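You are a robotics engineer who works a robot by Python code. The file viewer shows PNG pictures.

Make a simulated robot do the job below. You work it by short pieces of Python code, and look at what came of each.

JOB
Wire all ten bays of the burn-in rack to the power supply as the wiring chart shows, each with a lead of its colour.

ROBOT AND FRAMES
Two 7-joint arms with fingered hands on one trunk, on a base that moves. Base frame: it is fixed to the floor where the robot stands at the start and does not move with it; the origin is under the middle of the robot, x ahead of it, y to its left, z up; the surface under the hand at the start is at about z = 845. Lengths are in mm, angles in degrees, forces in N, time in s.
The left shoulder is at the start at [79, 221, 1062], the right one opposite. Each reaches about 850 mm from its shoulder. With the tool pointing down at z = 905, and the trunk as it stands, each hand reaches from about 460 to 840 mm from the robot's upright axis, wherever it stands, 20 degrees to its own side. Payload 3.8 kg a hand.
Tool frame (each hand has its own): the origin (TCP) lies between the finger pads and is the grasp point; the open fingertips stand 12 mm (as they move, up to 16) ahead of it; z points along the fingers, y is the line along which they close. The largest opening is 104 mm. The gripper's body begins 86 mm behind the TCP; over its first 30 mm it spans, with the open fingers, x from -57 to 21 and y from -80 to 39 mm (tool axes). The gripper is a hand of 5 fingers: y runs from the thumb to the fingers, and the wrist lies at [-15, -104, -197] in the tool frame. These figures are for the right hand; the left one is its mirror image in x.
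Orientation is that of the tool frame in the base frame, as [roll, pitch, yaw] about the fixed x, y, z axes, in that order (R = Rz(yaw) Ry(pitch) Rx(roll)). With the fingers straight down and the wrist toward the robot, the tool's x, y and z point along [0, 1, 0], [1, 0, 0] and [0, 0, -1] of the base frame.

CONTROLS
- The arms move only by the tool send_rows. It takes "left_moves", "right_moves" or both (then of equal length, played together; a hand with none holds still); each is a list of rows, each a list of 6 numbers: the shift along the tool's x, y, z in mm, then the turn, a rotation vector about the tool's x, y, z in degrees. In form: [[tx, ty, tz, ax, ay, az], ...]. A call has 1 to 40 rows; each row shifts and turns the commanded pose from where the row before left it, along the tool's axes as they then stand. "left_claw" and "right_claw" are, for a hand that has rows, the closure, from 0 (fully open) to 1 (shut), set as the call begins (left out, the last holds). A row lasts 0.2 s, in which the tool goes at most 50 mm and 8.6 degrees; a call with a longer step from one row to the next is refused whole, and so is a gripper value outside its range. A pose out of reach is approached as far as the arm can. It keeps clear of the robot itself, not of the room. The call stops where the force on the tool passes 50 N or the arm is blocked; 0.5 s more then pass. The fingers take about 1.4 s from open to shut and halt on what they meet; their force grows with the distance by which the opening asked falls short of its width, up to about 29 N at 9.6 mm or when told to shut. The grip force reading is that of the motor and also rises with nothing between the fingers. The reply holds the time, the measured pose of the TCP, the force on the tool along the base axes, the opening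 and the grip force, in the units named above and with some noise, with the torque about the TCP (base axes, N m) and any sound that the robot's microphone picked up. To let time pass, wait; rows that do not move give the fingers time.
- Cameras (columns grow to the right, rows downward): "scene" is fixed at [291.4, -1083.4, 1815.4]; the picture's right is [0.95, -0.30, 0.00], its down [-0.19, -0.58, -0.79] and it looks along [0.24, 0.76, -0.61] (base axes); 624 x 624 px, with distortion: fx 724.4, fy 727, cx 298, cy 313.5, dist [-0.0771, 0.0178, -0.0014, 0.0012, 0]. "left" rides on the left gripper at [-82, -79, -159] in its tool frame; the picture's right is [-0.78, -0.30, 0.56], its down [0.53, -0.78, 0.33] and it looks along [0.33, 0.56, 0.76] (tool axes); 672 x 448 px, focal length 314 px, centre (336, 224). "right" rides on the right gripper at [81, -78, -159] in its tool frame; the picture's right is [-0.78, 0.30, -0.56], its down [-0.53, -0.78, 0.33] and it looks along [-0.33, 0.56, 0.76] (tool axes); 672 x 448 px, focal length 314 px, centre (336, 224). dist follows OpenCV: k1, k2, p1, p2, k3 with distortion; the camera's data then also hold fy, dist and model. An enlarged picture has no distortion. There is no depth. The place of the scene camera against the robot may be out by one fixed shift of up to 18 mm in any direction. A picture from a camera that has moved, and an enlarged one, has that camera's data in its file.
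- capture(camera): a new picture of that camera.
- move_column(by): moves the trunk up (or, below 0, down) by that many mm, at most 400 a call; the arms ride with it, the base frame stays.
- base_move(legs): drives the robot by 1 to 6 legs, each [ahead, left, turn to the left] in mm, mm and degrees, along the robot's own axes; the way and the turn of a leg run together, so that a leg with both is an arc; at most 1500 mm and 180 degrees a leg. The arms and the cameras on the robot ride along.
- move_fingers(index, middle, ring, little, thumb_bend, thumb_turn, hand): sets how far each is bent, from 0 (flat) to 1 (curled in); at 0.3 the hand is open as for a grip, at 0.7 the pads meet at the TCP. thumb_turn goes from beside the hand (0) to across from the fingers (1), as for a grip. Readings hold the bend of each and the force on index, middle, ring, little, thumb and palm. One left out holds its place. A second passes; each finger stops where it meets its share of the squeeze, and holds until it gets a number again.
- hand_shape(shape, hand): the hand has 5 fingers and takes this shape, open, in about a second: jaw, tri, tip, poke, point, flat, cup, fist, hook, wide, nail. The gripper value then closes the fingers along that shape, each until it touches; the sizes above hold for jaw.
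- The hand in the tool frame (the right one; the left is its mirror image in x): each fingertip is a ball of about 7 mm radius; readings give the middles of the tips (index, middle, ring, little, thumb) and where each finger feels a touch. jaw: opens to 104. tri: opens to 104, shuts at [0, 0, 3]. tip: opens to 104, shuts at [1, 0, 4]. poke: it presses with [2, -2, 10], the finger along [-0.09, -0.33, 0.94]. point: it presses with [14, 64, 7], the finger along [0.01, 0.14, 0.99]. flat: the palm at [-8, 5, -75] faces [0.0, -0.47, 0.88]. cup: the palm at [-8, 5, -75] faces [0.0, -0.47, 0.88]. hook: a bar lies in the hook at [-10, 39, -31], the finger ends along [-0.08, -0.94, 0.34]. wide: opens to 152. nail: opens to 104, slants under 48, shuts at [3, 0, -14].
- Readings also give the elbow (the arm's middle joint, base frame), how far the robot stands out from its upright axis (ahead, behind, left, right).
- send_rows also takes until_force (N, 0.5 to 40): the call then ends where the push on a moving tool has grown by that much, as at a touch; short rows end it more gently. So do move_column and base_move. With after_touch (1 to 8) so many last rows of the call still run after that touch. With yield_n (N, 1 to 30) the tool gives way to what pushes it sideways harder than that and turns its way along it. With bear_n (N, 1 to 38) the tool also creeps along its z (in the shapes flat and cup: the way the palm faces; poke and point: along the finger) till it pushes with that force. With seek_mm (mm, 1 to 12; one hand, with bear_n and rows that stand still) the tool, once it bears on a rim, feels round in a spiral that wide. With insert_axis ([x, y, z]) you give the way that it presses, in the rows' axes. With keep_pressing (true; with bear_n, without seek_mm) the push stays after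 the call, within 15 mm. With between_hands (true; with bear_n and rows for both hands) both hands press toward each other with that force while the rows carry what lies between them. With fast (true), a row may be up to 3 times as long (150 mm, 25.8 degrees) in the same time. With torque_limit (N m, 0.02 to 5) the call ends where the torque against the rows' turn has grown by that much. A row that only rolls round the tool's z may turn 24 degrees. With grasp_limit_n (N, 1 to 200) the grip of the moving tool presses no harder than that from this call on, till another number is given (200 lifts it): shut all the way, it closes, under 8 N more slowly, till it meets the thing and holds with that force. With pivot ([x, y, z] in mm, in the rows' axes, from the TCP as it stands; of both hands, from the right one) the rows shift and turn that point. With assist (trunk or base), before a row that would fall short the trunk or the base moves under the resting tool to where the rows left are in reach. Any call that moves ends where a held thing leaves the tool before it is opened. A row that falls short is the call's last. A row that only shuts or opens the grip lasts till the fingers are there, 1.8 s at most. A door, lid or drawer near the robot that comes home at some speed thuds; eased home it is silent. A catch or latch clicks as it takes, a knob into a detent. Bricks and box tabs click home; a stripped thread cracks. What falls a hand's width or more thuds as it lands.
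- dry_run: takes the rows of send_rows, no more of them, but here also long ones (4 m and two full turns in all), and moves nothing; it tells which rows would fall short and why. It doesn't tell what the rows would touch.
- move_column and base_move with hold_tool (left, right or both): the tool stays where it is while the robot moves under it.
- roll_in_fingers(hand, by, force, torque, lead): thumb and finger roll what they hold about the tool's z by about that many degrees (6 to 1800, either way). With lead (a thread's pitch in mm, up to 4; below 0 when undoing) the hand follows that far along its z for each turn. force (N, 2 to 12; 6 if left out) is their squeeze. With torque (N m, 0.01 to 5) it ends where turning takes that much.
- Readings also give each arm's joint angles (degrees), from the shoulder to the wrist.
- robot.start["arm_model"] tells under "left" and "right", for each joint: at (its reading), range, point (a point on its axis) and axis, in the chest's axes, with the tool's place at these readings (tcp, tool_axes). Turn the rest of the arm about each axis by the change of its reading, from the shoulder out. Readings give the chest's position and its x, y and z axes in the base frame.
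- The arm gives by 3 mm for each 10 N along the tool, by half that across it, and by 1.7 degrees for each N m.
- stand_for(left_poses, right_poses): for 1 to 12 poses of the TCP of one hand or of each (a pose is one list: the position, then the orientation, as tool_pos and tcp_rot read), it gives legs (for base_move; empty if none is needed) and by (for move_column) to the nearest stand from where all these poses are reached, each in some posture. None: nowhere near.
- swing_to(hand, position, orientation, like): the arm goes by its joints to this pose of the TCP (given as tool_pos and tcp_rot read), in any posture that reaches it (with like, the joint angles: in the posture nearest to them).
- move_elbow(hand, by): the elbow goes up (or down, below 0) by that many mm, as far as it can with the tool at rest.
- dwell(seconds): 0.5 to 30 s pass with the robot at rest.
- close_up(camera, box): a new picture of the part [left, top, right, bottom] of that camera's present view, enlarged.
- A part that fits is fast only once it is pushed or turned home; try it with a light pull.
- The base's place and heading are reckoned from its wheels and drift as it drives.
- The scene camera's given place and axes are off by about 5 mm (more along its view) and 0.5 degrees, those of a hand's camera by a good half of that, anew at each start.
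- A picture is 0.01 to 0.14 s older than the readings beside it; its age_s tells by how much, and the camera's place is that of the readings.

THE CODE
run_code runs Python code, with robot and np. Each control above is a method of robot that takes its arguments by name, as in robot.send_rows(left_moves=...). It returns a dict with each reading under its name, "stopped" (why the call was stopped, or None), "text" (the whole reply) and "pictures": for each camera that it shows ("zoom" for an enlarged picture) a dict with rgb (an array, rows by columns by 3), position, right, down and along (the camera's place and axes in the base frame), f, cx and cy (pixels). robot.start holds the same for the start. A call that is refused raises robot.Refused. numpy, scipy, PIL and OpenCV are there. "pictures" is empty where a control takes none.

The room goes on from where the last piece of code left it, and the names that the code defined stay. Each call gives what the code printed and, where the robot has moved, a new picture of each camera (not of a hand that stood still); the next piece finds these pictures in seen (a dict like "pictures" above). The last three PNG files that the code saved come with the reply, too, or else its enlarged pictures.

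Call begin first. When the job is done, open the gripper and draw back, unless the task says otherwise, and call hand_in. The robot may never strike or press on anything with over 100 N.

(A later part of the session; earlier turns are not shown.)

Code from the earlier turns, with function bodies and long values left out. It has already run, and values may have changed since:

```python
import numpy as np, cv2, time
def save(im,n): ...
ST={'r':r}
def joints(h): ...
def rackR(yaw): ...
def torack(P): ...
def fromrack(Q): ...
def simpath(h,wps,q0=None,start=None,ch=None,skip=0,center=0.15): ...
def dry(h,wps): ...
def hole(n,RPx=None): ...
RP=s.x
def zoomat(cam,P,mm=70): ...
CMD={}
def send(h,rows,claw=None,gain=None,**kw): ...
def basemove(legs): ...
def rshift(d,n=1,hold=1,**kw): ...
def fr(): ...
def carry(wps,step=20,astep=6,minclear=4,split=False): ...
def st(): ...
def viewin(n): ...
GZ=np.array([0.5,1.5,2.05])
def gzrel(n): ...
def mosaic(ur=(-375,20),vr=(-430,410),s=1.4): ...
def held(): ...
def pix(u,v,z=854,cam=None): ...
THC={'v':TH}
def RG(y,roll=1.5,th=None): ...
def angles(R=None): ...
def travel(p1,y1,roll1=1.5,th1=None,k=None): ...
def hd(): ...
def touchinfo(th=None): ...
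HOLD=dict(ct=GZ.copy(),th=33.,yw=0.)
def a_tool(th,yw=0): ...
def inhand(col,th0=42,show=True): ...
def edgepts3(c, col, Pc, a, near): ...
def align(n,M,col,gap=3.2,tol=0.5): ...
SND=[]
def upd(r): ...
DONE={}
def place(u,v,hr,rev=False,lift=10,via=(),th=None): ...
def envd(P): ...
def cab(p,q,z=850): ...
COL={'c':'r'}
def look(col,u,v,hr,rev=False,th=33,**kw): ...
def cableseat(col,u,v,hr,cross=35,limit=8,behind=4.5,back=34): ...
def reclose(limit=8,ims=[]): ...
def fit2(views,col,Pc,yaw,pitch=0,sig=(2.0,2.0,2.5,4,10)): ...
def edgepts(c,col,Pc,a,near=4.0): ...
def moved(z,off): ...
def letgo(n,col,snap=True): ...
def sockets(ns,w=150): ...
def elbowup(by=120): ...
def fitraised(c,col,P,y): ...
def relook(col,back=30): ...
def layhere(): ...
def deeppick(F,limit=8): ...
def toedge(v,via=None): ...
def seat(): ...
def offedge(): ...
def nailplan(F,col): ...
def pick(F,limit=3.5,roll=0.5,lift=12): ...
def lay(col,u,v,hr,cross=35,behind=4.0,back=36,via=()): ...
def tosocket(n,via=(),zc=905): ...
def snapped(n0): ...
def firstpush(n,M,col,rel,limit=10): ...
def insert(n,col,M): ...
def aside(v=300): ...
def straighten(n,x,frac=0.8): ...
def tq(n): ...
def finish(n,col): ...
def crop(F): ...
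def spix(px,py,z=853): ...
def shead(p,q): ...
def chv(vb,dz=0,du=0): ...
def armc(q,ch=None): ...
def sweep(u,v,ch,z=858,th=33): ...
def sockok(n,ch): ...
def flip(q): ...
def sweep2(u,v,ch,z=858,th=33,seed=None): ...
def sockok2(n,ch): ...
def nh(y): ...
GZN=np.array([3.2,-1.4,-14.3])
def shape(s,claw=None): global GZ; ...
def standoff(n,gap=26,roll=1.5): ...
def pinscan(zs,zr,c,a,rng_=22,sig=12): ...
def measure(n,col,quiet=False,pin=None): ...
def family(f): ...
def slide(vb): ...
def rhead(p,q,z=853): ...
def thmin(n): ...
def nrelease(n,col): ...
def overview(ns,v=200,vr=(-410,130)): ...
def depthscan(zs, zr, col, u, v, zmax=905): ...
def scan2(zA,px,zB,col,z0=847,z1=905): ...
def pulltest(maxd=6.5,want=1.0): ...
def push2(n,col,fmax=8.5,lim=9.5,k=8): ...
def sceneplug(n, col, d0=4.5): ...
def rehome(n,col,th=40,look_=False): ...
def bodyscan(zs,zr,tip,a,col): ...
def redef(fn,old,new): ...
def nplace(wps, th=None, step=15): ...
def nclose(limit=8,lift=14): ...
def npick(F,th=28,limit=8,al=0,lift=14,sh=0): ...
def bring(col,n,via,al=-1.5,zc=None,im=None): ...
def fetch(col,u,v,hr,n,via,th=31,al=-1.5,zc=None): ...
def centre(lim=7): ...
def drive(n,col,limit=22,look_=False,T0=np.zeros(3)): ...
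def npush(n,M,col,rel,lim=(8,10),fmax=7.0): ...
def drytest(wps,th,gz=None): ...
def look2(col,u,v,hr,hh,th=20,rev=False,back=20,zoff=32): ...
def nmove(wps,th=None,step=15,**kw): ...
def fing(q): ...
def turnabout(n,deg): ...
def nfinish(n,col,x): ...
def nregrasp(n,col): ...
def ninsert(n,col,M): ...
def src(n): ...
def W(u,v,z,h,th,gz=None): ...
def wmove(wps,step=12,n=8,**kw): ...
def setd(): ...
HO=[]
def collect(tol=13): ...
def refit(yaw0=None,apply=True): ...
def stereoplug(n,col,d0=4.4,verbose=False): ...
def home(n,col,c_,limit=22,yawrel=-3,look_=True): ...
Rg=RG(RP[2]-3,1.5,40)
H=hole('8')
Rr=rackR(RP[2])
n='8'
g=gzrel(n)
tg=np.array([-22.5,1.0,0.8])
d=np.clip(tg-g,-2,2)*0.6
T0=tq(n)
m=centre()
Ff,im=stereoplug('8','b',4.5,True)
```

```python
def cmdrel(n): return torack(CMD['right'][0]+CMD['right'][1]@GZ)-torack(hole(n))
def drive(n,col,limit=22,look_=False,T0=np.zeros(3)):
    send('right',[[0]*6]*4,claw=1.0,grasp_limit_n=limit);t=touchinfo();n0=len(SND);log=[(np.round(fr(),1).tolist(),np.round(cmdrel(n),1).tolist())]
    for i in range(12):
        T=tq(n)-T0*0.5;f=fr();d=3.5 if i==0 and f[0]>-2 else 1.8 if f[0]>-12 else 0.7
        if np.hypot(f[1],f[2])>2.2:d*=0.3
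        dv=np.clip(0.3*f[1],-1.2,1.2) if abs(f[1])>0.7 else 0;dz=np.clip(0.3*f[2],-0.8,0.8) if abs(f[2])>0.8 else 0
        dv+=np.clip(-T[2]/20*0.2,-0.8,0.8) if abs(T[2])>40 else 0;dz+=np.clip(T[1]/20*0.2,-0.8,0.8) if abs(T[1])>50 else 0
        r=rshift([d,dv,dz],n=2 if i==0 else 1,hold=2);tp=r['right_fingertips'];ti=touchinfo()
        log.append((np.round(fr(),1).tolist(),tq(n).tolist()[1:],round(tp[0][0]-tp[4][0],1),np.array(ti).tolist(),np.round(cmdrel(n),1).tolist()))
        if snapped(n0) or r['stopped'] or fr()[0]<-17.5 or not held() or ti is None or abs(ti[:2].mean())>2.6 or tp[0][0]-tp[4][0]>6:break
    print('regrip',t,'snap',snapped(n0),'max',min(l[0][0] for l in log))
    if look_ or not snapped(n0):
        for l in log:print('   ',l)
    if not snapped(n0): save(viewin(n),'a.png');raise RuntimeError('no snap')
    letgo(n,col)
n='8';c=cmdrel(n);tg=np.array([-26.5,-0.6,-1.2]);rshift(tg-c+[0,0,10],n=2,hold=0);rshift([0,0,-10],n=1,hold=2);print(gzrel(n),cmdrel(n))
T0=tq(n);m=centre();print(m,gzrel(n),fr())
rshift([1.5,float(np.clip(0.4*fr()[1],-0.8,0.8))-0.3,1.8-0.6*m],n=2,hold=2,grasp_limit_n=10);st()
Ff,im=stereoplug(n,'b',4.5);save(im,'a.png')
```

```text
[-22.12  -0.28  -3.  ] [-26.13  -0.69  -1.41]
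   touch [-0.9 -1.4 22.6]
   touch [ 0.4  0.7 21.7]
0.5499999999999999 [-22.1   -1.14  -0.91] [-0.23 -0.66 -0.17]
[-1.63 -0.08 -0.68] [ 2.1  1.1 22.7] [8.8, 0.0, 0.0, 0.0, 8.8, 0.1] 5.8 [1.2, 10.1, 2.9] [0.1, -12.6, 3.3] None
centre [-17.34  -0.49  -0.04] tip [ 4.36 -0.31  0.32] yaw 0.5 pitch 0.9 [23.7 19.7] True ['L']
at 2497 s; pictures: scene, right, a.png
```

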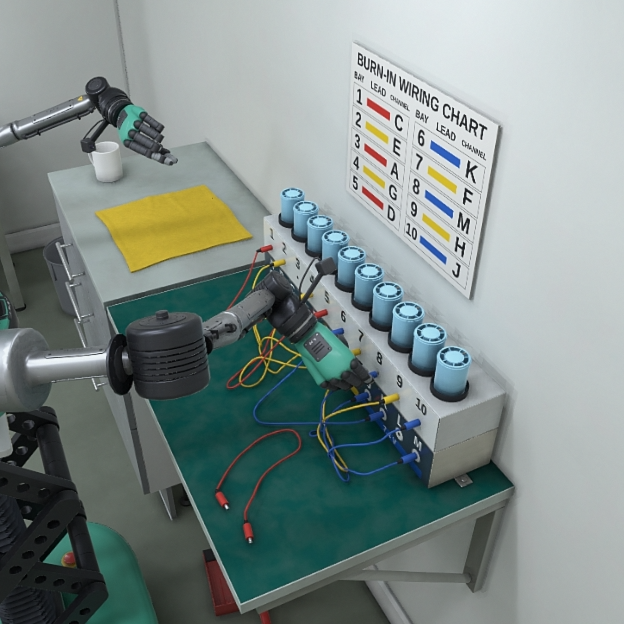

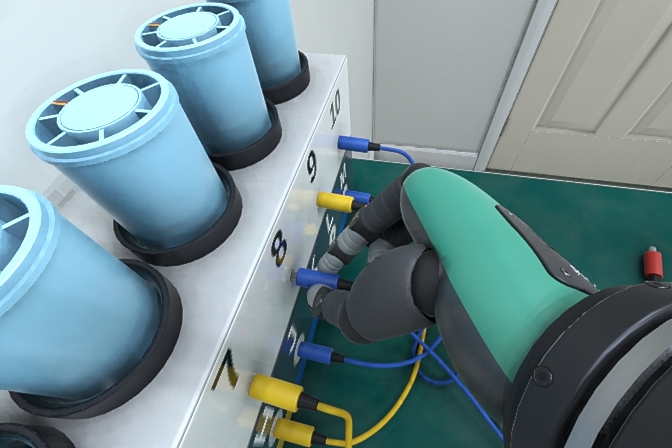

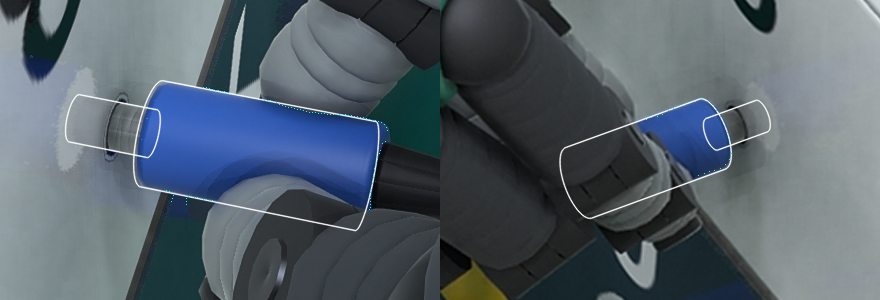

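```python
m=centre();print(m,fr(),cmdrel('8'))
Ff,im=stereoplug('8','b',4.5);save(im,'b.png')
rshift([0.5,float(np.clip(np.radians(Ff['yaw']-RP[2])*22*0.6,-1,1)),float(np.clip(np.radians(Ff['pitch'])*22*0.7,-1.2,1.2))],hold=1)
drive('8','b',look_=True,T0=T0*0.5);print(DONE['8'])
save(sockets(['7','8','9','10']),'a.png')
```

```text
touch [ 0.8  1.4 22.7]
1.0833333333333333 [-2.34  0.19 -0.67] [-24.45  -1.18   1.68]
centre [-17.34  -0.6    0.01] tip [ 4.35 -0.36  0.58] yaw 0.7 pitch 1.5 [24.8 19.4] True ['L']
SOUND ['heard: snap']
regrip [ 0.5  2.1 20. ] snap True max -13.0
    ([-3.3, -0.7, -0.4], [-23.9, -1.0, 2.0])
    ([-5.0, -0.6, -0.1], [-7.0, 28.0], 1.6, [1.5, 1.2, 20.0], [-22.5, -1.2, 2.0])
    ([-8.2, -1.6, 0.1], [2.0, 38.0], 0.9, [-0.0, 1.2, 21.0], [-21.1, -1.3, 2.1])
    ([-10.1, -1.2, 0.1], [4.0, -13.0], 2.7, [0.2, -0.2, 20.7], [-19.8, -1.8, 2.0])
    ([-13.0, -1.3, 0.1], [0.0, -22.0], 2.1, [-0.1, 1.4, 20.4], [-18.5, -2.3, 2.2])
    ([-9.3, -0.3, -0.1], [1.0, -1.0], 2.4, [0.2, 0.7, 19.0], [-18.2, -2.5, 2.2])
pull 2.4 then [9.27 7.26 1.8 ]
('b', True, np.float64(9.3))
at 2509 s; pictures: scene, right, b.png, a.png
```

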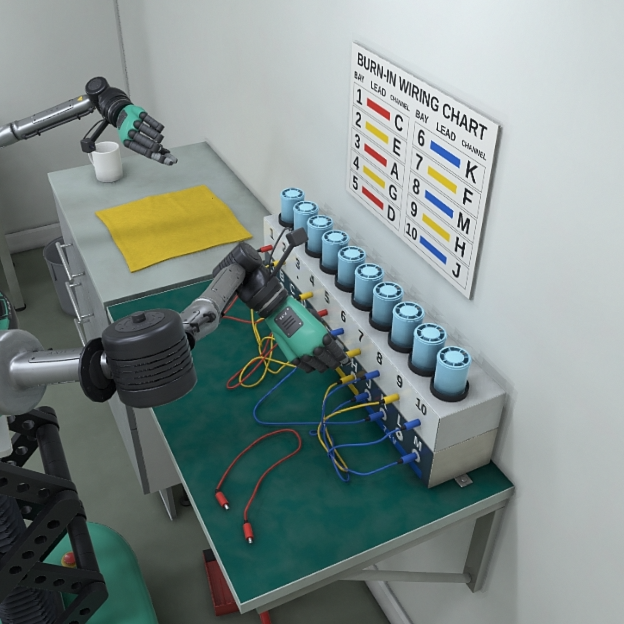

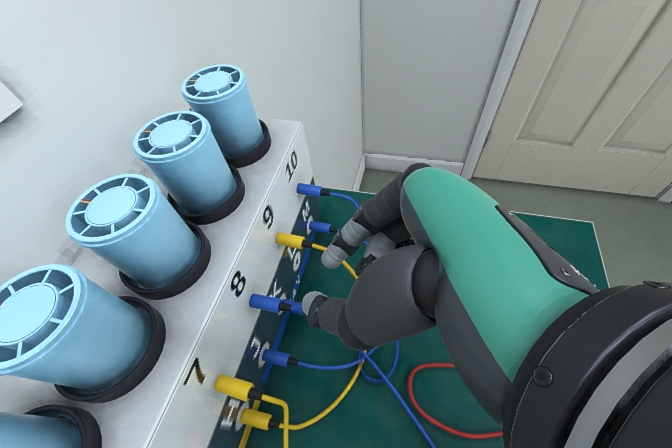

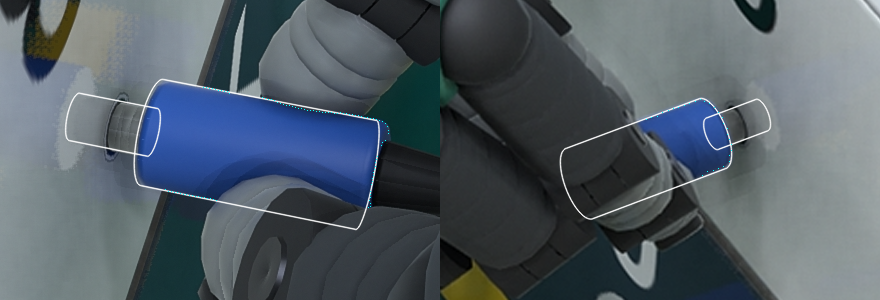

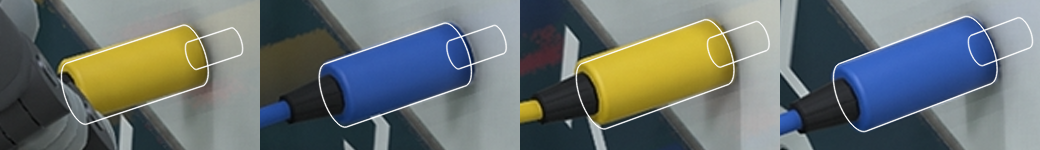

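```python
carry(travel(fromrack([-200,-200,1010]),RP[2]-30,1.0,33),step=35,astep=7)
for wp in [[(-290,-200,950,-70),(-318,-212,880,-86),(-318,-212,856,-86)],
           [(-290,-200,950,-70),(-318,-212,856,-86),(-310,-212,900,-80),(-285,-200,990,-40)],
           [(-290,-200,950,-70),(-318,-212,856,-86),(-310,-212,900,-80),(-285,-200,990,-40),(-280,-50,990,-20),(-280,100,990,10)]]:
    w=[W(*q,31,GZN) for q in wp];print(drytest(wp,31)[0],simpath('right',w,skip=4))
print(dry('right',w)['text'][:500])
```

```text
True {'err': 0.0, 'clear': -8, 'marg': 6, 'armarm': 302, 'jump': 6, 'q': array([  97.,   40., -123.,   96.,  -80.,  103.,   60.])}
True {'err': 0.0, 'clear': -8, 'marg': 6, 'armarm': 302, 'jump': 6, 'q': array([ 124.,   43., -130.,  122.,  -93.,  108.,   31.])}
True {'err': 0.0, 'clear': -8, 'marg': 6, 'armarm': 125, 'jump': 6, 'q': array([ 126.,   -4., -118.,  112.,  -92.,   94.,   18.])}
every row is in reach
right fingertips at the last pose, as now bent (base frame): [[411.0, -29.0, 971.0], [372.0, -20.0, 1010.0], [355.0, -22.0, 1009.0], [342.0, -25.0, 1009.0], [401.0, 3.0, 973.0]]
at 2511 s; pictures: scene, right
```

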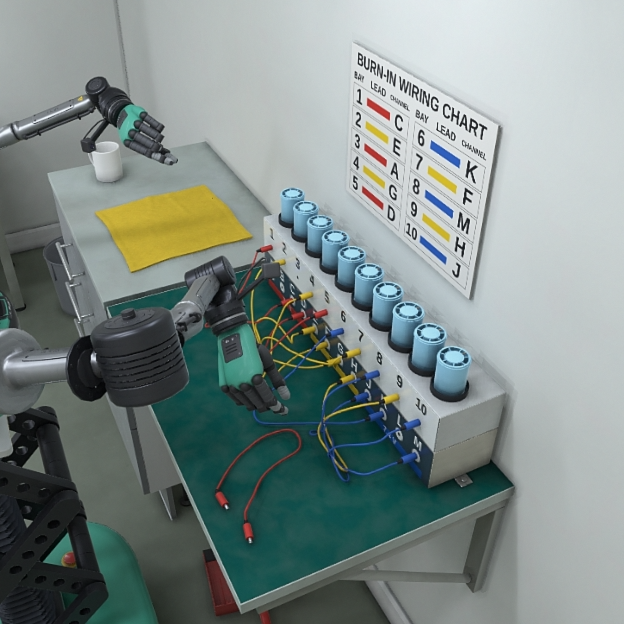

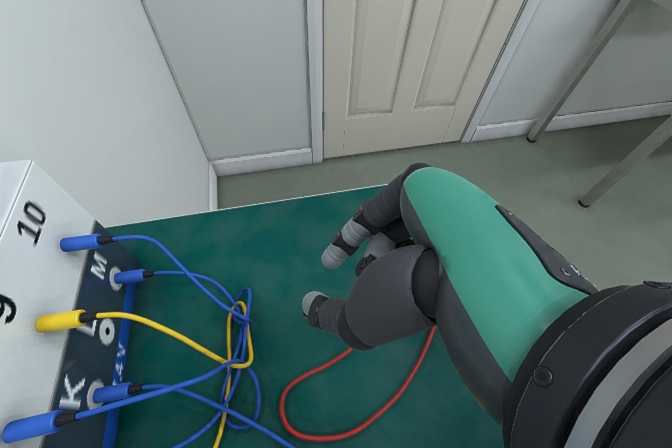

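```python
F=look('r',-320,-214,-86);im=crop(F);save(im,'a.png');print(joints('right'))
shape('nail');npick(F,th=31,limit=8,al=-1.5);print(touchinfo());save(np.hstack([im,cv2.resize(zoomat('right',CMD['right'][0]+CMD['right'][1]@GZ,60)['rgb'],(450,300))]),'a.png')
```

```text
look [-322.66 -214.67  853.  ] hand heading -85.2 inl 0.93
nails: along 0 open 20 shift 0 clear 20 between 0 raised 0.0
[ 107.8   34.1 -128.6  100.1  -70.1  102.3   65.1]
down 852.1 [3.9, 0.0, 0.1, 0.0, 0.1, 0.0] [-0.22 -0.91  3.74] [[-3.7, 21.3, -7.9], None, None, None, None]
[-0.11  0.18 -0.11] [-0.1  0.9 22.3] [3.6, 0.0, 0.0, 0.0, 3.6, 0.0] 6.3 [4.2, 8.7, -12.6] [2.8, -13.6, -15.3] None
[-0.1  0.9 22.3]
at 2525 s; pictures: scene, right, a.png
```

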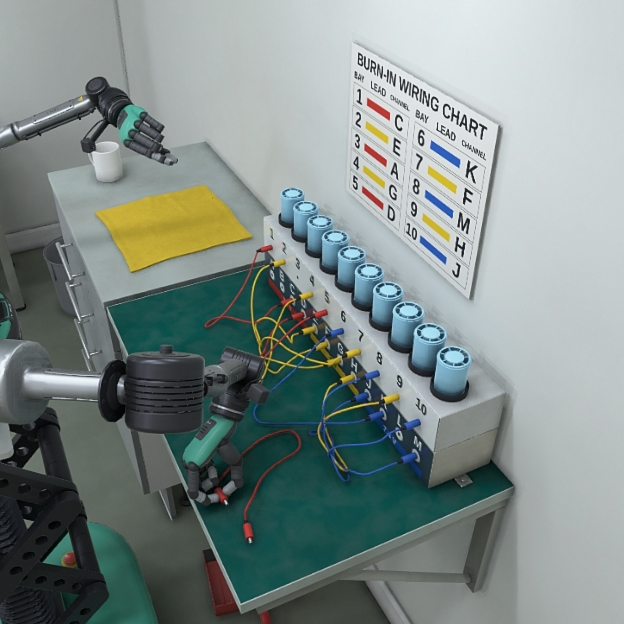

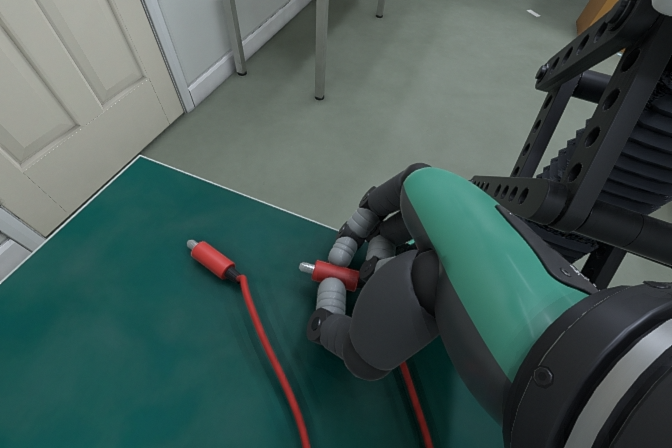

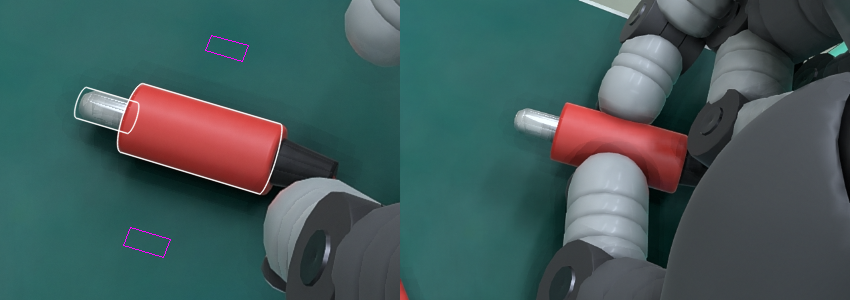

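```python
ok=nmove([(-312,-205,900,-80),(-298,-170,950,-60),(-295,-80,965,-30)],th=31,step=15);print(touchinfo(),joints('right'),ST['r']['right_elbow'])
save(mosaic((-375,0),(-410,130),1.2),'a.png')
```

```text
940 [-0.4 -0.8  0. ] True | 952 [-0.1  0.4 -0.4] True | [ 1.3  1.9 22.3] [ 119.5   20.4 -124.2  118.6  -85.5  104.    39.2] [336.9, -339.3, 1282.6]
at 2529 s; pictures: scene, right, a.png
```

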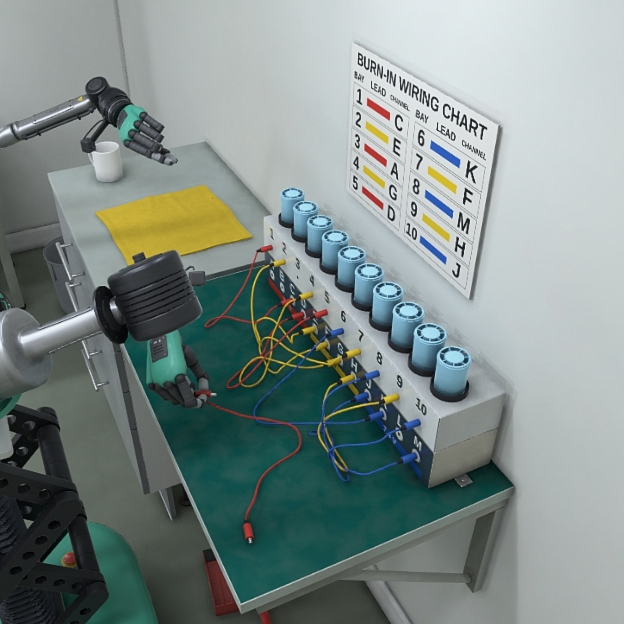

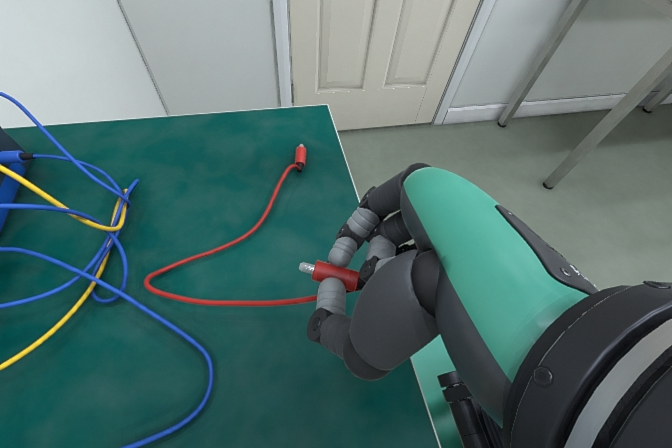

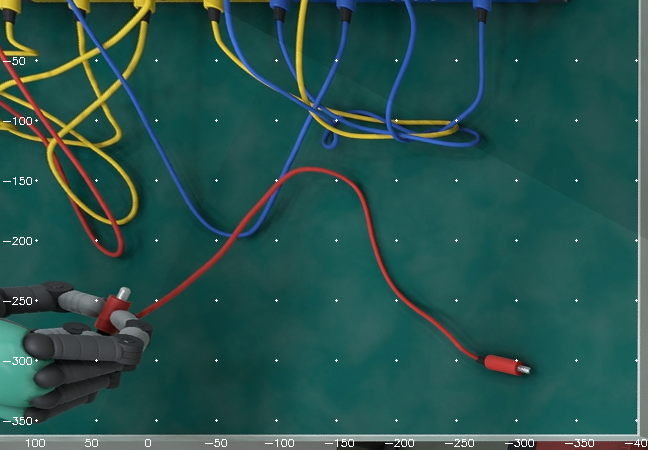

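```python
ok=nmove([(-292,-60,962,0),(-290,-30,958,28)],th=31,step=15);print(touchinfo(),joints('right'),ST['r']['right_elbow'])
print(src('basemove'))
assert ok
for i in range(2):
    basemove([[0,105,0]]);send('right',[[0]*6]);print(held(),touchinfo(),fr(),torack(CMD['right'][0]))
    if not held() or touchinfo()[:2].mean()>3.5:break
save(mosaic((-375,0),(-410,300),1.2),'a.png')
```

```text
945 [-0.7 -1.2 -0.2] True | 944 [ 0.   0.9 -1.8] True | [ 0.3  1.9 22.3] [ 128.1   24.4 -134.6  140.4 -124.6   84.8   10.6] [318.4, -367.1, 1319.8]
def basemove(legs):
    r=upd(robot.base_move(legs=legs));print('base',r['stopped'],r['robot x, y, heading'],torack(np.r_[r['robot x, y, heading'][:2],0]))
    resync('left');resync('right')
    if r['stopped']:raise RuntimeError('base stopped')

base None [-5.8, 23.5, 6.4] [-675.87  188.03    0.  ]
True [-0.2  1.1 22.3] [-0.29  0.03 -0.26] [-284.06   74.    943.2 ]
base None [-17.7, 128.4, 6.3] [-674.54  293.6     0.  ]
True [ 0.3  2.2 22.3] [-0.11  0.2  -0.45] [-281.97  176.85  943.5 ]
at 2536 s; pictures: scene, right, left, a.png
```

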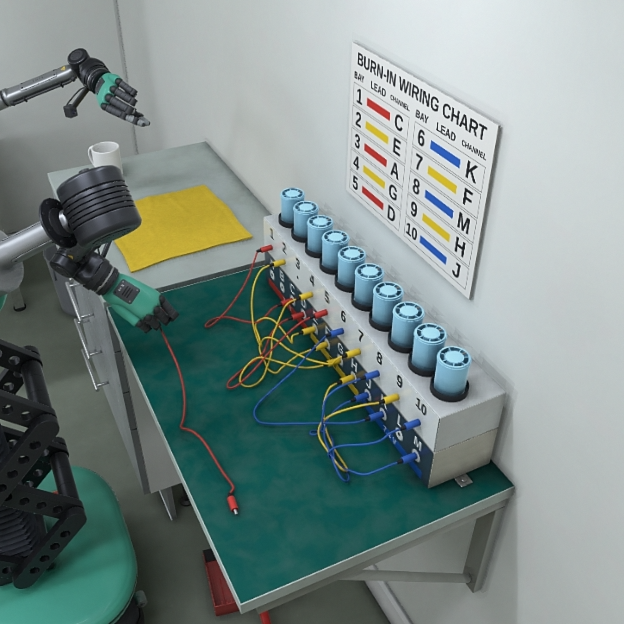

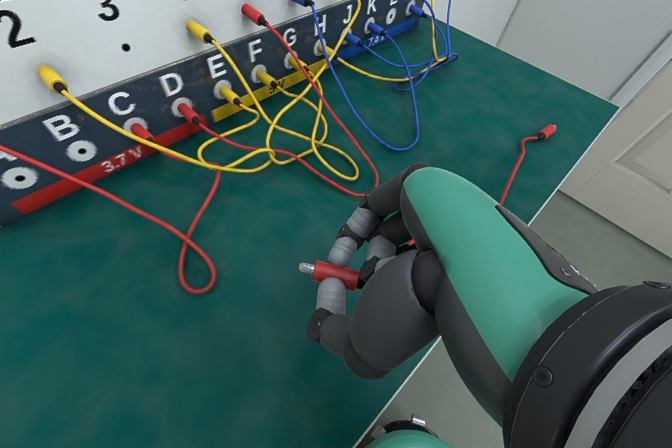

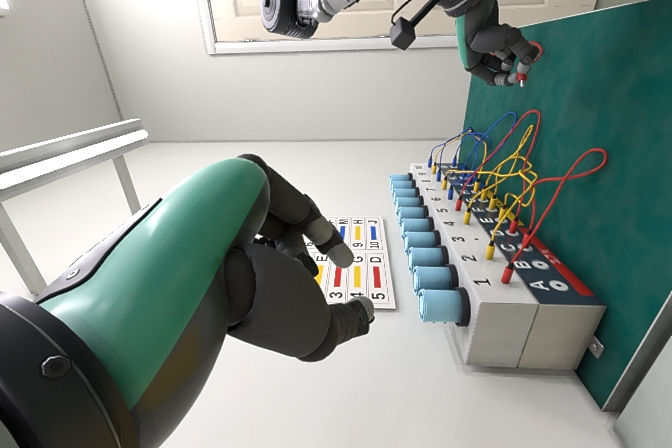

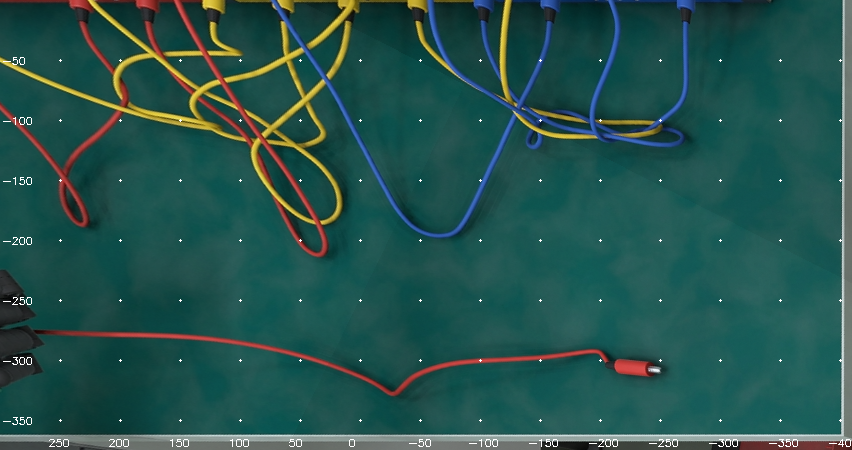

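```python
basemove([[0,110,0]]);send('right',[[0]*6]);print(held(),touchinfo(),torack(CMD['right'][0]))
ok=nmove([(-255,340,985,28),(-240,375,1005,25)],th=31,step=15);print(touchinfo(),joints('right'),ST['r']['right_elbow'])
save(mosaic((-375,0),(-200,410),1.2),'a.png')
```

```text
base None [-32.1, 242.4, 6.1] [-674.56  408.5     0.  ]
True [ 0.2  2.  22.3] [-281.28  292.57  944.  ]
991 [ 0.1  0.2 -0.2] True | [ 0.2  2.6 22.3] [ 126.7   13.4 -120.8  123.2 -109.6   87.9    2.8] [289.0, 14.0, 1325.8]
at 2541 s; pictures: scene, right, left, a.png
```

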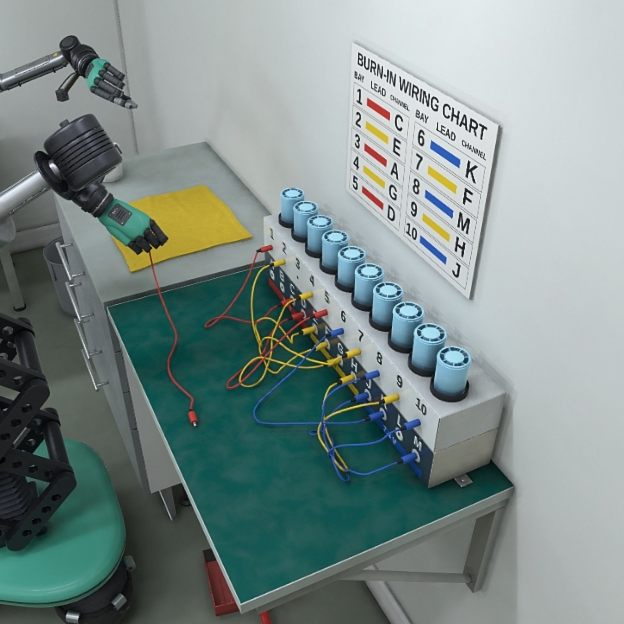

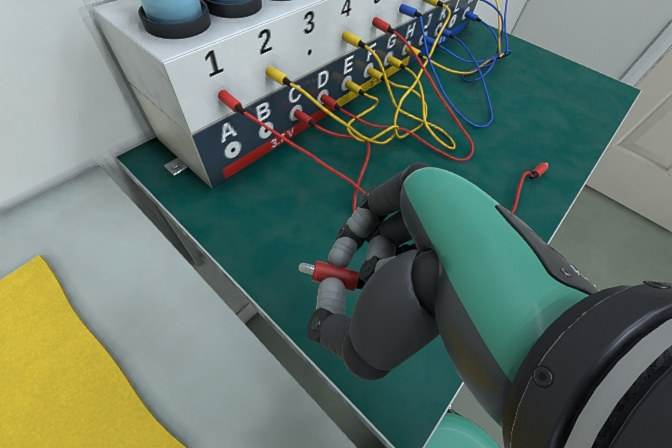

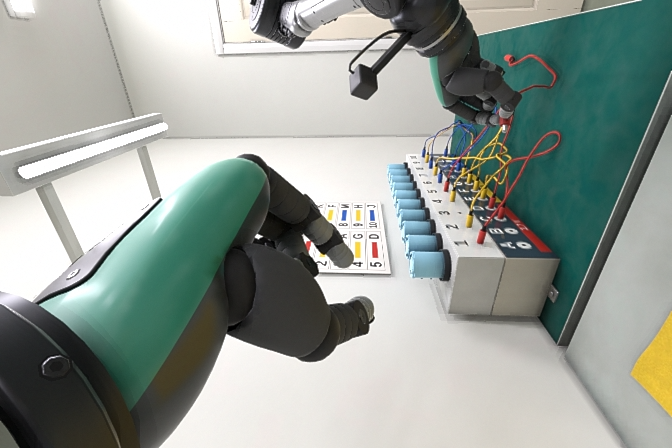

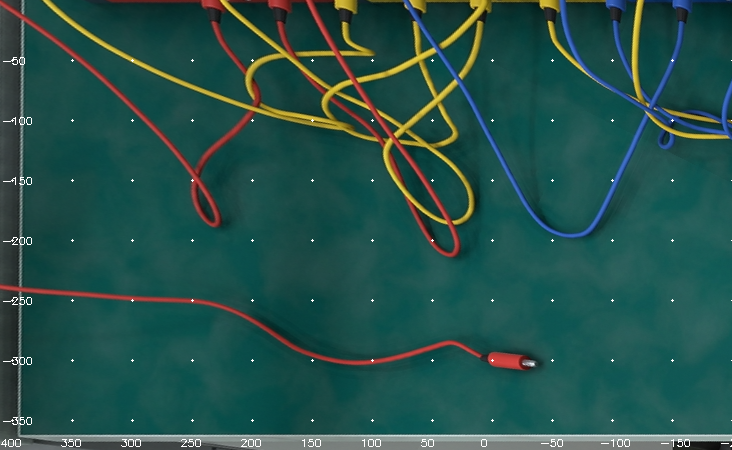

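```python
HO.clear();collect()
ok=nmove([(-225,270,995,25),(-190,200,990,22)],th=31,step=15);send('right',[[0]*6]);collect()
ok=ok and nmove([(-130,175,985,0)],th=31,step=15);send('right',[[0]*6]);collect();print(touchinfo(),joints('right'))
refit(apply=False)
```

```text
holes ['3', 'A', 'L']
979 [-0.5 -0.9  0.1] True | 976 [-0.4  0.1  0.2] True | holes ['3', 'A', 'B', 'L']
971 [-0.2 -0.5 -0.6] True | holes ['3', 'B']
[-0.1  2.3 22.3] [ 113.9   38.4 -121.5  107.8 -121.6   92.7   -9.1]
refit [ 0.74 -4.46 -0.28 -2.73] [('3', [0.1, 0.5]), ('A', [0.3, 0.4]), ('L', [0.6, 0.0]), ('3', [-0.4, -0.3]), ('A', [-0.2, -0.4]), ('B', [-0.3, -0.3]), ('L', [-0.2, -0.8]), ('3', [-0.1, 0.6]), ('B', [0.3, -0.1])]
at 2547 s; pictures: scene, right, 9218_zoom.png, 9220_zoom.png, 9222_zoom.png
```

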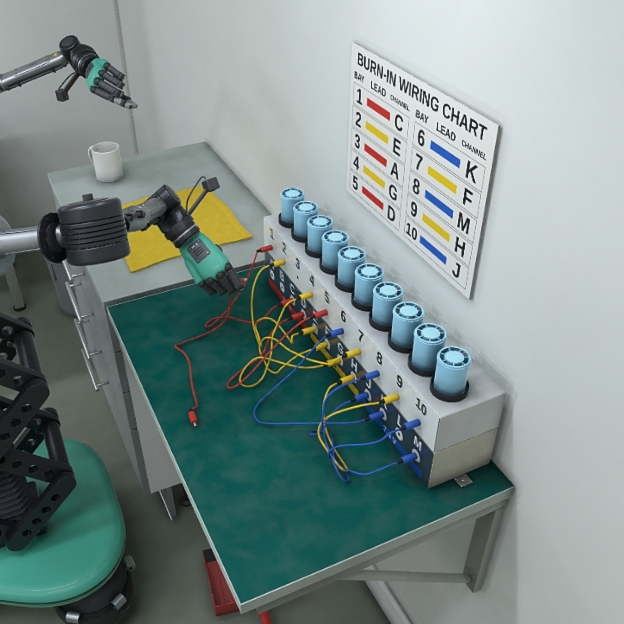

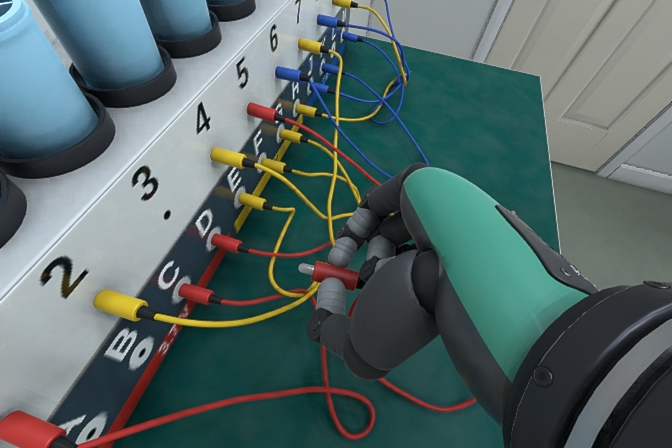

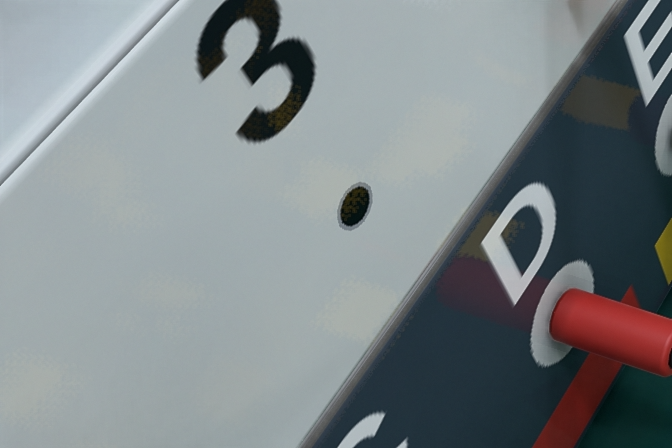

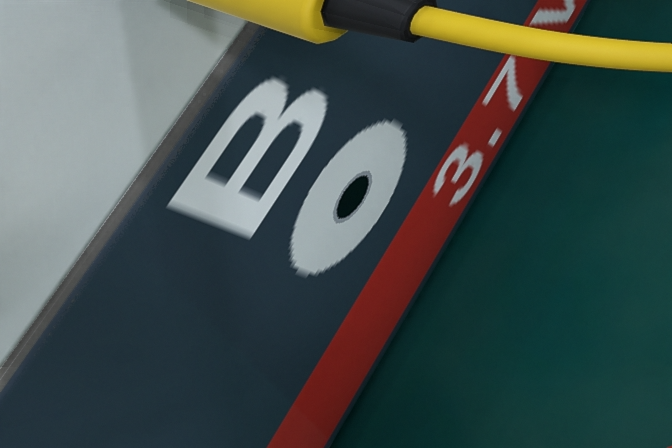

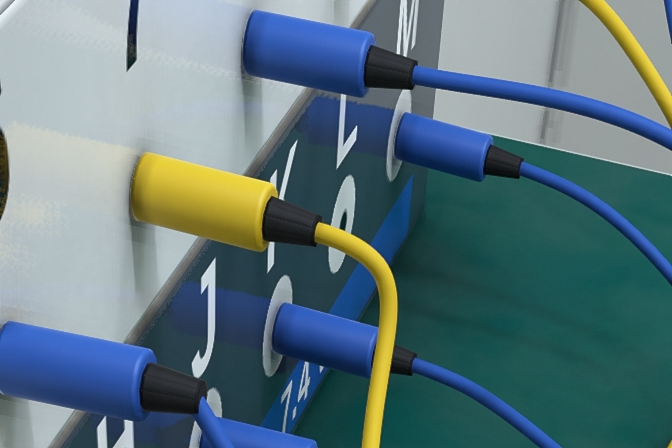

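```python
refit();HOLD.update(ct=np.array([2.7,0.0,-12.5]),th=27,yw=2);COL['c']='r';THC['v']=31
tosocket('3',via=[],zc=965);M=measure('3','r');save(M['im'],'a.png');print(joints('right'),np.round(angles(),1))
```

```text
refit [ 0.74 -4.46 -0.28 -2.73] [('3', [0.1, 0.5]), ('A', [0.3, 0.4]), ('L', [0.6, 0.0]), ('3', [-0.4, -0.3]), ('A', [-0.2, -0.4]), ('B', [-0.3, -0.3]), ('L', [-0.2, -0.8]), ('3', [-0.1, 0.6]), ('B', [0.3, -0.1])]
[ 0.08  0.02 -0.14] [ 2.6  0.3 22.9] [3.4, 0.0, 0.1, 0.0, 3.3, 0.1] 5.8 [3.3, 8.6, -14.2] [2.2, -14.3, -14.5] None
3 tip rel [-22.42  -0.58  -1.63] yaw 0.4 pitch -3.3 n [21.   7.1] pin (np.float64(0.97), np.float64(2.0), 0.6, True) pnp ['3', 'B'] scene True hold [  1.57   0.04 -11.89] 30.2 2.1
[ 107.4   29.6 -119.1   81.8 -117.    85.3  -22.7] [ 4.9 27.   1.6]
at 2549 s; pictures: scene, right, a.png
```

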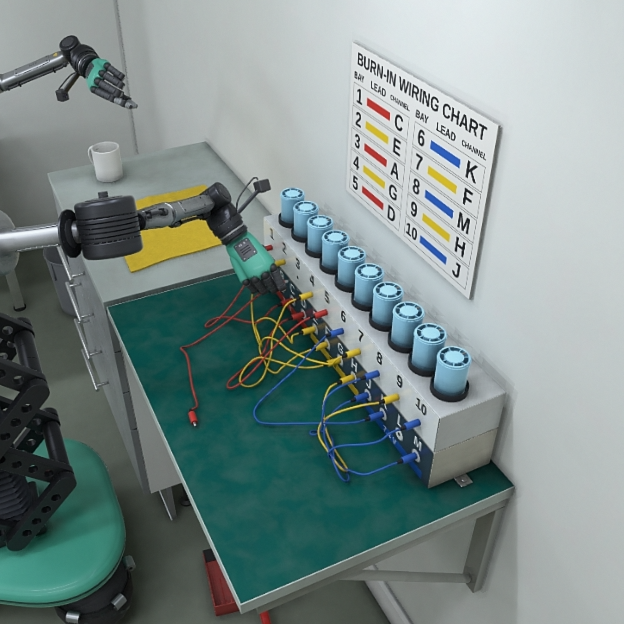

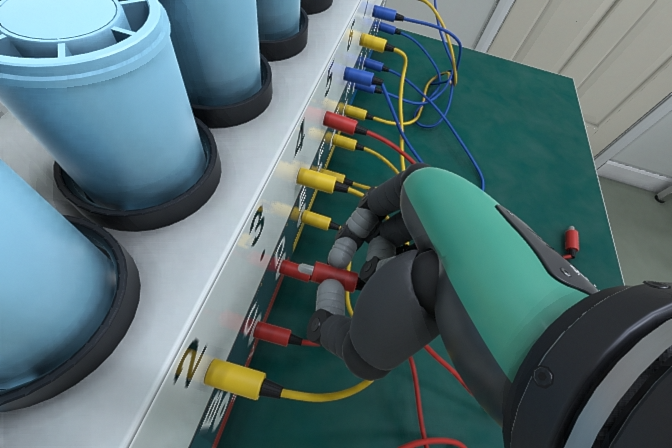

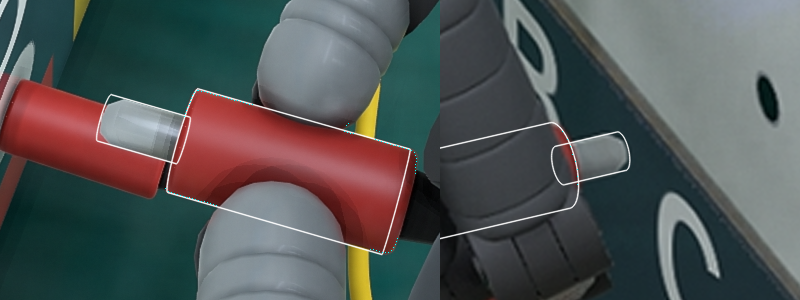

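```python
rshift([-2,-15,0],n=2,hold=2);M=measure('3','r');save(M['im'],'a.png')
rel=align('3',M,'r');print(angles(),touchinfo());save(viewin('3'),'b.png')
```

```text
3 tip rel [-24.15 -15.38  -1.61] yaw 0.7 pitch -2.7 n [27.   7.3] pin (np.float64(0.57), np.float64(-0.5), 0, False) pnp ['3', 'B'] scene True hold [  1.52   0.11 -11.93] 29.7 2.5
align [[-5.4, 0.3, -0.2], [-4.2, -0.1, 0.2]]
(np.float64(4.255648419971777), np.float64(29.920537214714784), np.float64(1.679539107455127)) [ 2.7  2.2 20.7]
at 2553 s; pictures: scene, right, a.png, b.png
```

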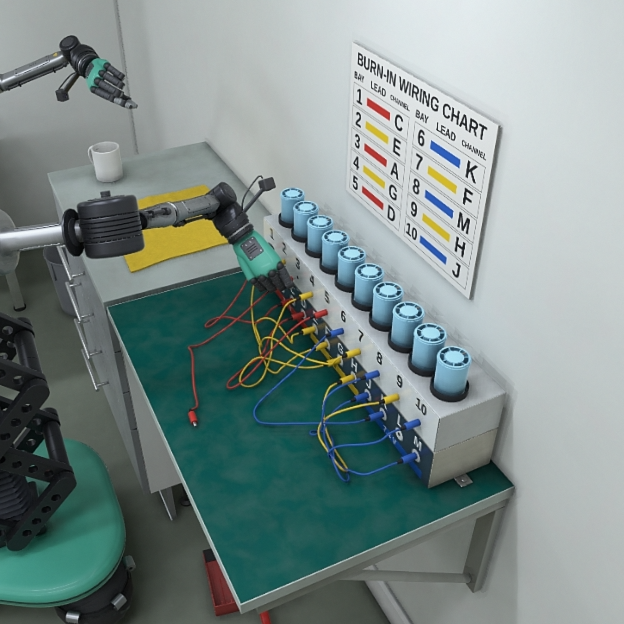

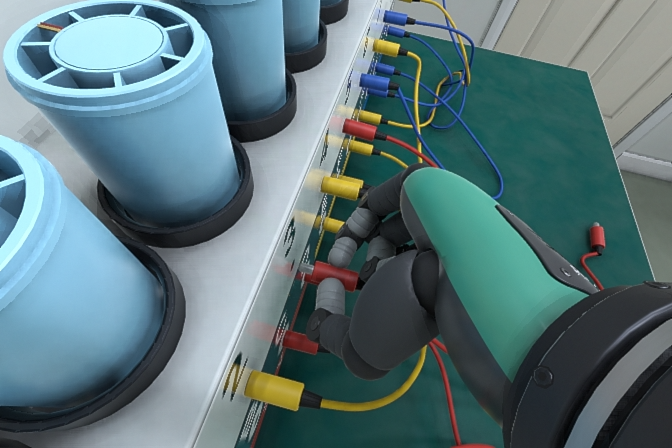

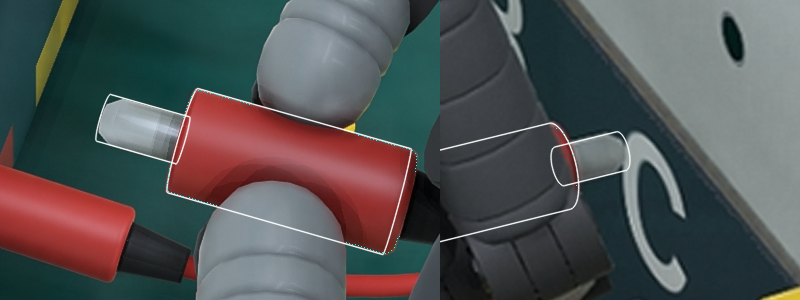

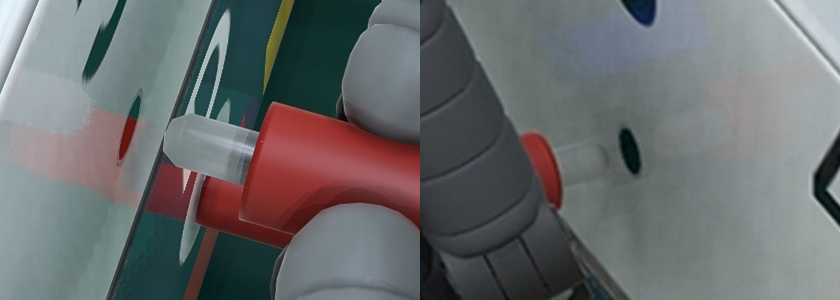

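```python
n0=len(SND);x,im,c_=npush('3',M,'r',rel,fmax=7.5);print(held())
v1=viewin('3');ok,lg=pulltest(maxd=5.5,want=1.0);print('pull test',ok,lg);save(np.hstack([im,v1]),'a.png')
```

```text
pitch 0.0 turned 5.0 lifted 0.0
   ([-1.5, 0.6, 0.4], [2.2, 2.5, 22.4], [-20.1, 1.1, 2.5])
   ([-2.3, -0.0, -0.1], [2.8, 2.9, 21.3], [-20.8, 0.3, 4.4])
   ([-3.7, -0.2, 0.4], [3.2, 3.9, 21.3], [-19.0, 0.6, 5.6])
   ([-4.7, -0.2, -0.1], [3.4, 3.5, 21.4], [-18.1, 1.8, 5.5])
   ([-6.2, -0.1, 0.6], [4.1, 3.9, 20.7], [-17.2, 1.5, 5.6])
   ([-6.4, 0.2, -0.4], [4.9, 3.9, 20.7], [-15.3, 0.7, 5.6])
   ([-5.9, 0.2, -0.8], [4.9, 4.6, 21.6], [-14.2, 1.4, 6.8])
   ([-6.5, 1.1, -0.4], [5.5, 4.8, 21.6], [-13.8, 1.5, 6.1])
   ([-5.9, -0.3, -0.2], [5.1, 5.1, 22.8], [-11.6, 1.3, 4.3])
depth [4.74 4.75 6.38]
True
pull test True [-2.2, -0.5, -0.3, 0.7, 1.8]
at 2567 s; pictures: scene, right, a.png
```

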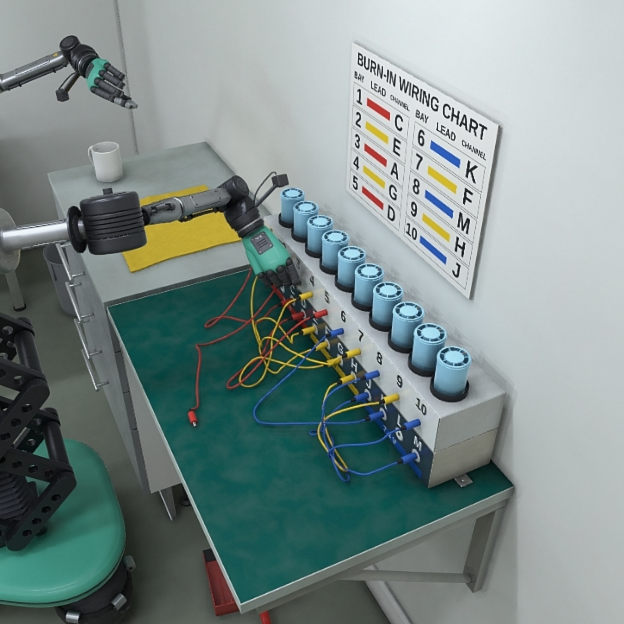

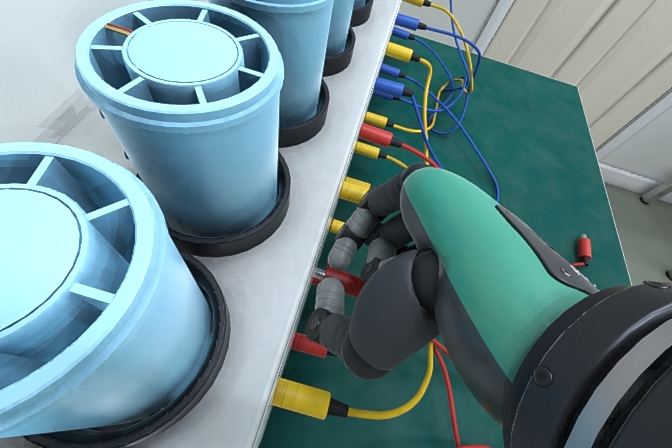

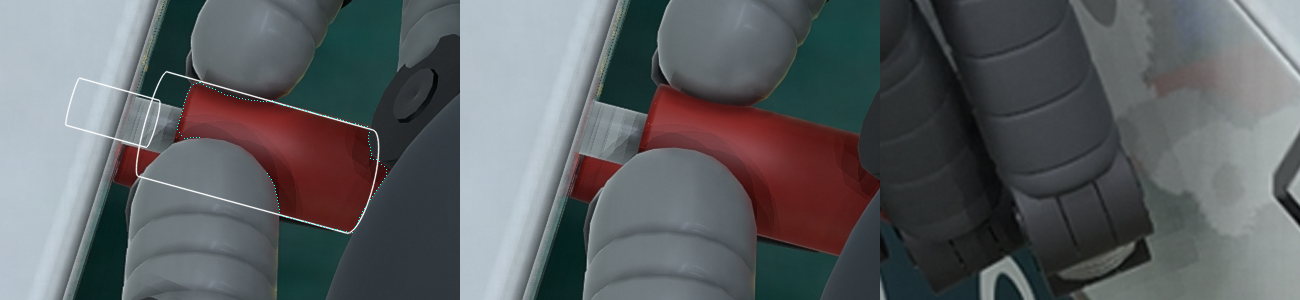

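```python
try:
    x,im,c_=nregrasp('3','r');print(x);save(np.hstack([im,viewin('3')]),'a.png')
except Exception as e: print('ERR',e)
```

```text
re-push [-2.18 -0.28 -0.14]
hanging [ 2.9  -2.62 -3.35] [-18.74   0.92   1.18]
[-0.12 -0.02  0.08] [ 1.1  1.9 22.8] [4.7, 0.0, 0.0, 0.1, 4.5, 0.0] 4.8 [4.1, 8.5, -12.5] [3.3, -14.3, -14.8] None
plug centre z -2.5
   ([-3.6, -1.0, -0.2], [2.1, 2.8, 21.4], [2.4, -0.2, -8.6], [-4.0, 14.0])
   ([-5.6, -1.2, -0.4], [1.2, 2.6, 20.6], [2.6, 0.7, -8.5], [28.0, 2.0])
   ([-7.1, -0.4, -0.2], [2.3, 3.5, 20.6], [3.0, 1.3, -8.1], [5.0, 12.0])
   ([-8.0, -0.3, -0.1], [3.3, 3.4, 20.3], [3.6, 0.7, -9.1], [-10.0, 22.0])
   ([-8.3, 0.5, 0.3], [2.6, 3.3, 20.3], [3.7, 0.7, -9.6], [12.0, 19.0])
   ([-9.1, 1.4, -0.4], [4.0, 3.3, 20.3], [4.1, 8.5, 10.2], [7.0, 26.0])
[ 4.08  8.5  10.18]
at 2583 s; pictures: scene, a.png
```

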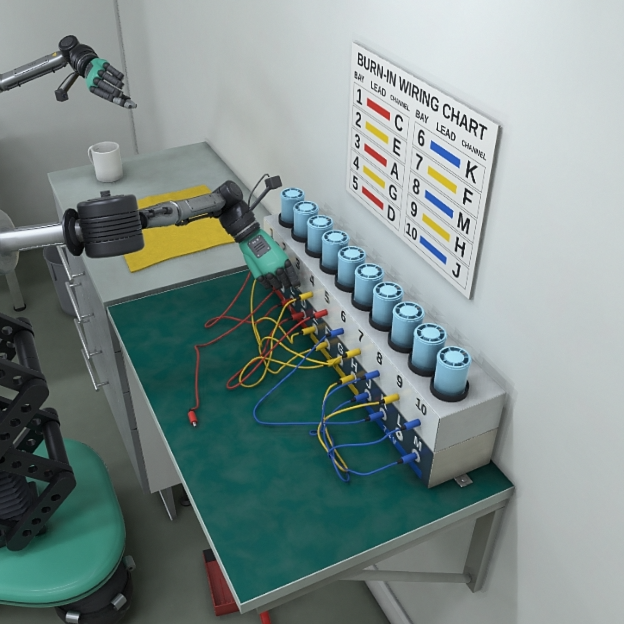

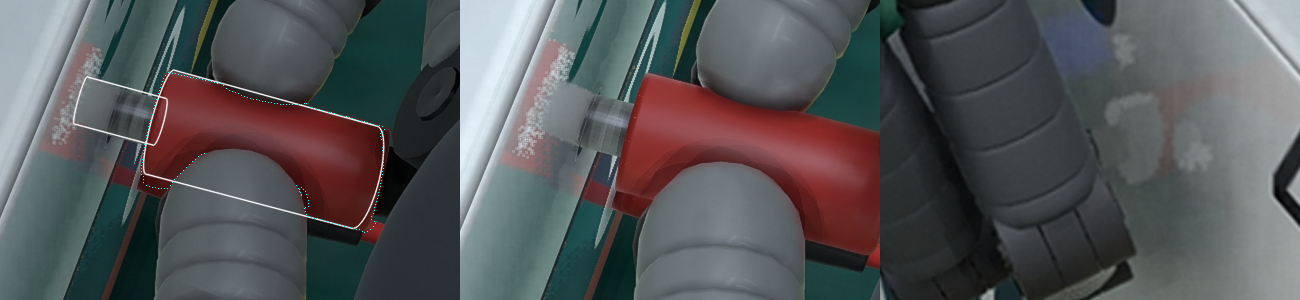

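```python
ok,lg=pulltest(want=1.2);print('pull test',ok,lg);assert ok
rshift([3.0,0,0],hold=2);send('right',[[0]*6]*2,claw=1.0,grasp_limit_n=3);send('right',[[0]*6]*3,claw=0.80)
rshift([-10,0,12],n=1,hold=0);rshift([-25,0,16],n=1,hold=0);rshift([-15,0,12],n=1,hold=1);print(sceneplug('3','r'))
shape('tip',0.82);THC['v']=40;Rg=RG(RP[2]-3,1.5,40);H=hole('3');Rr=rackR(RP[2])
carry([(H+Rr@np.array([-50,0,22])-Rg@GZ,Rg)],minclear=0);send('right',[[0]*6])
Ff,im=stereoplug('3','r',4,True);save(im,'a.png');print(gzrel('3'),cmdrel('3'))
```

```text
pull test True [-4.8, -3.1, -1.1, -1.7, -0.1, 2.5]
1.0
pnp ['B'] [ 1.55  0.36  0.4   0.03 -0.11  0.  ] res 0.05
centre [-17.34  -1.4    0.35] tip [ 4.32 -0.23 -0.02] yaw 3.1 pitch -1.0 [20. 45.] True ['B']
[-44.6    0.01  22.84] [-49.75  -0.07  22.16]
at 2599 s; pictures: scene, right, a.png
```

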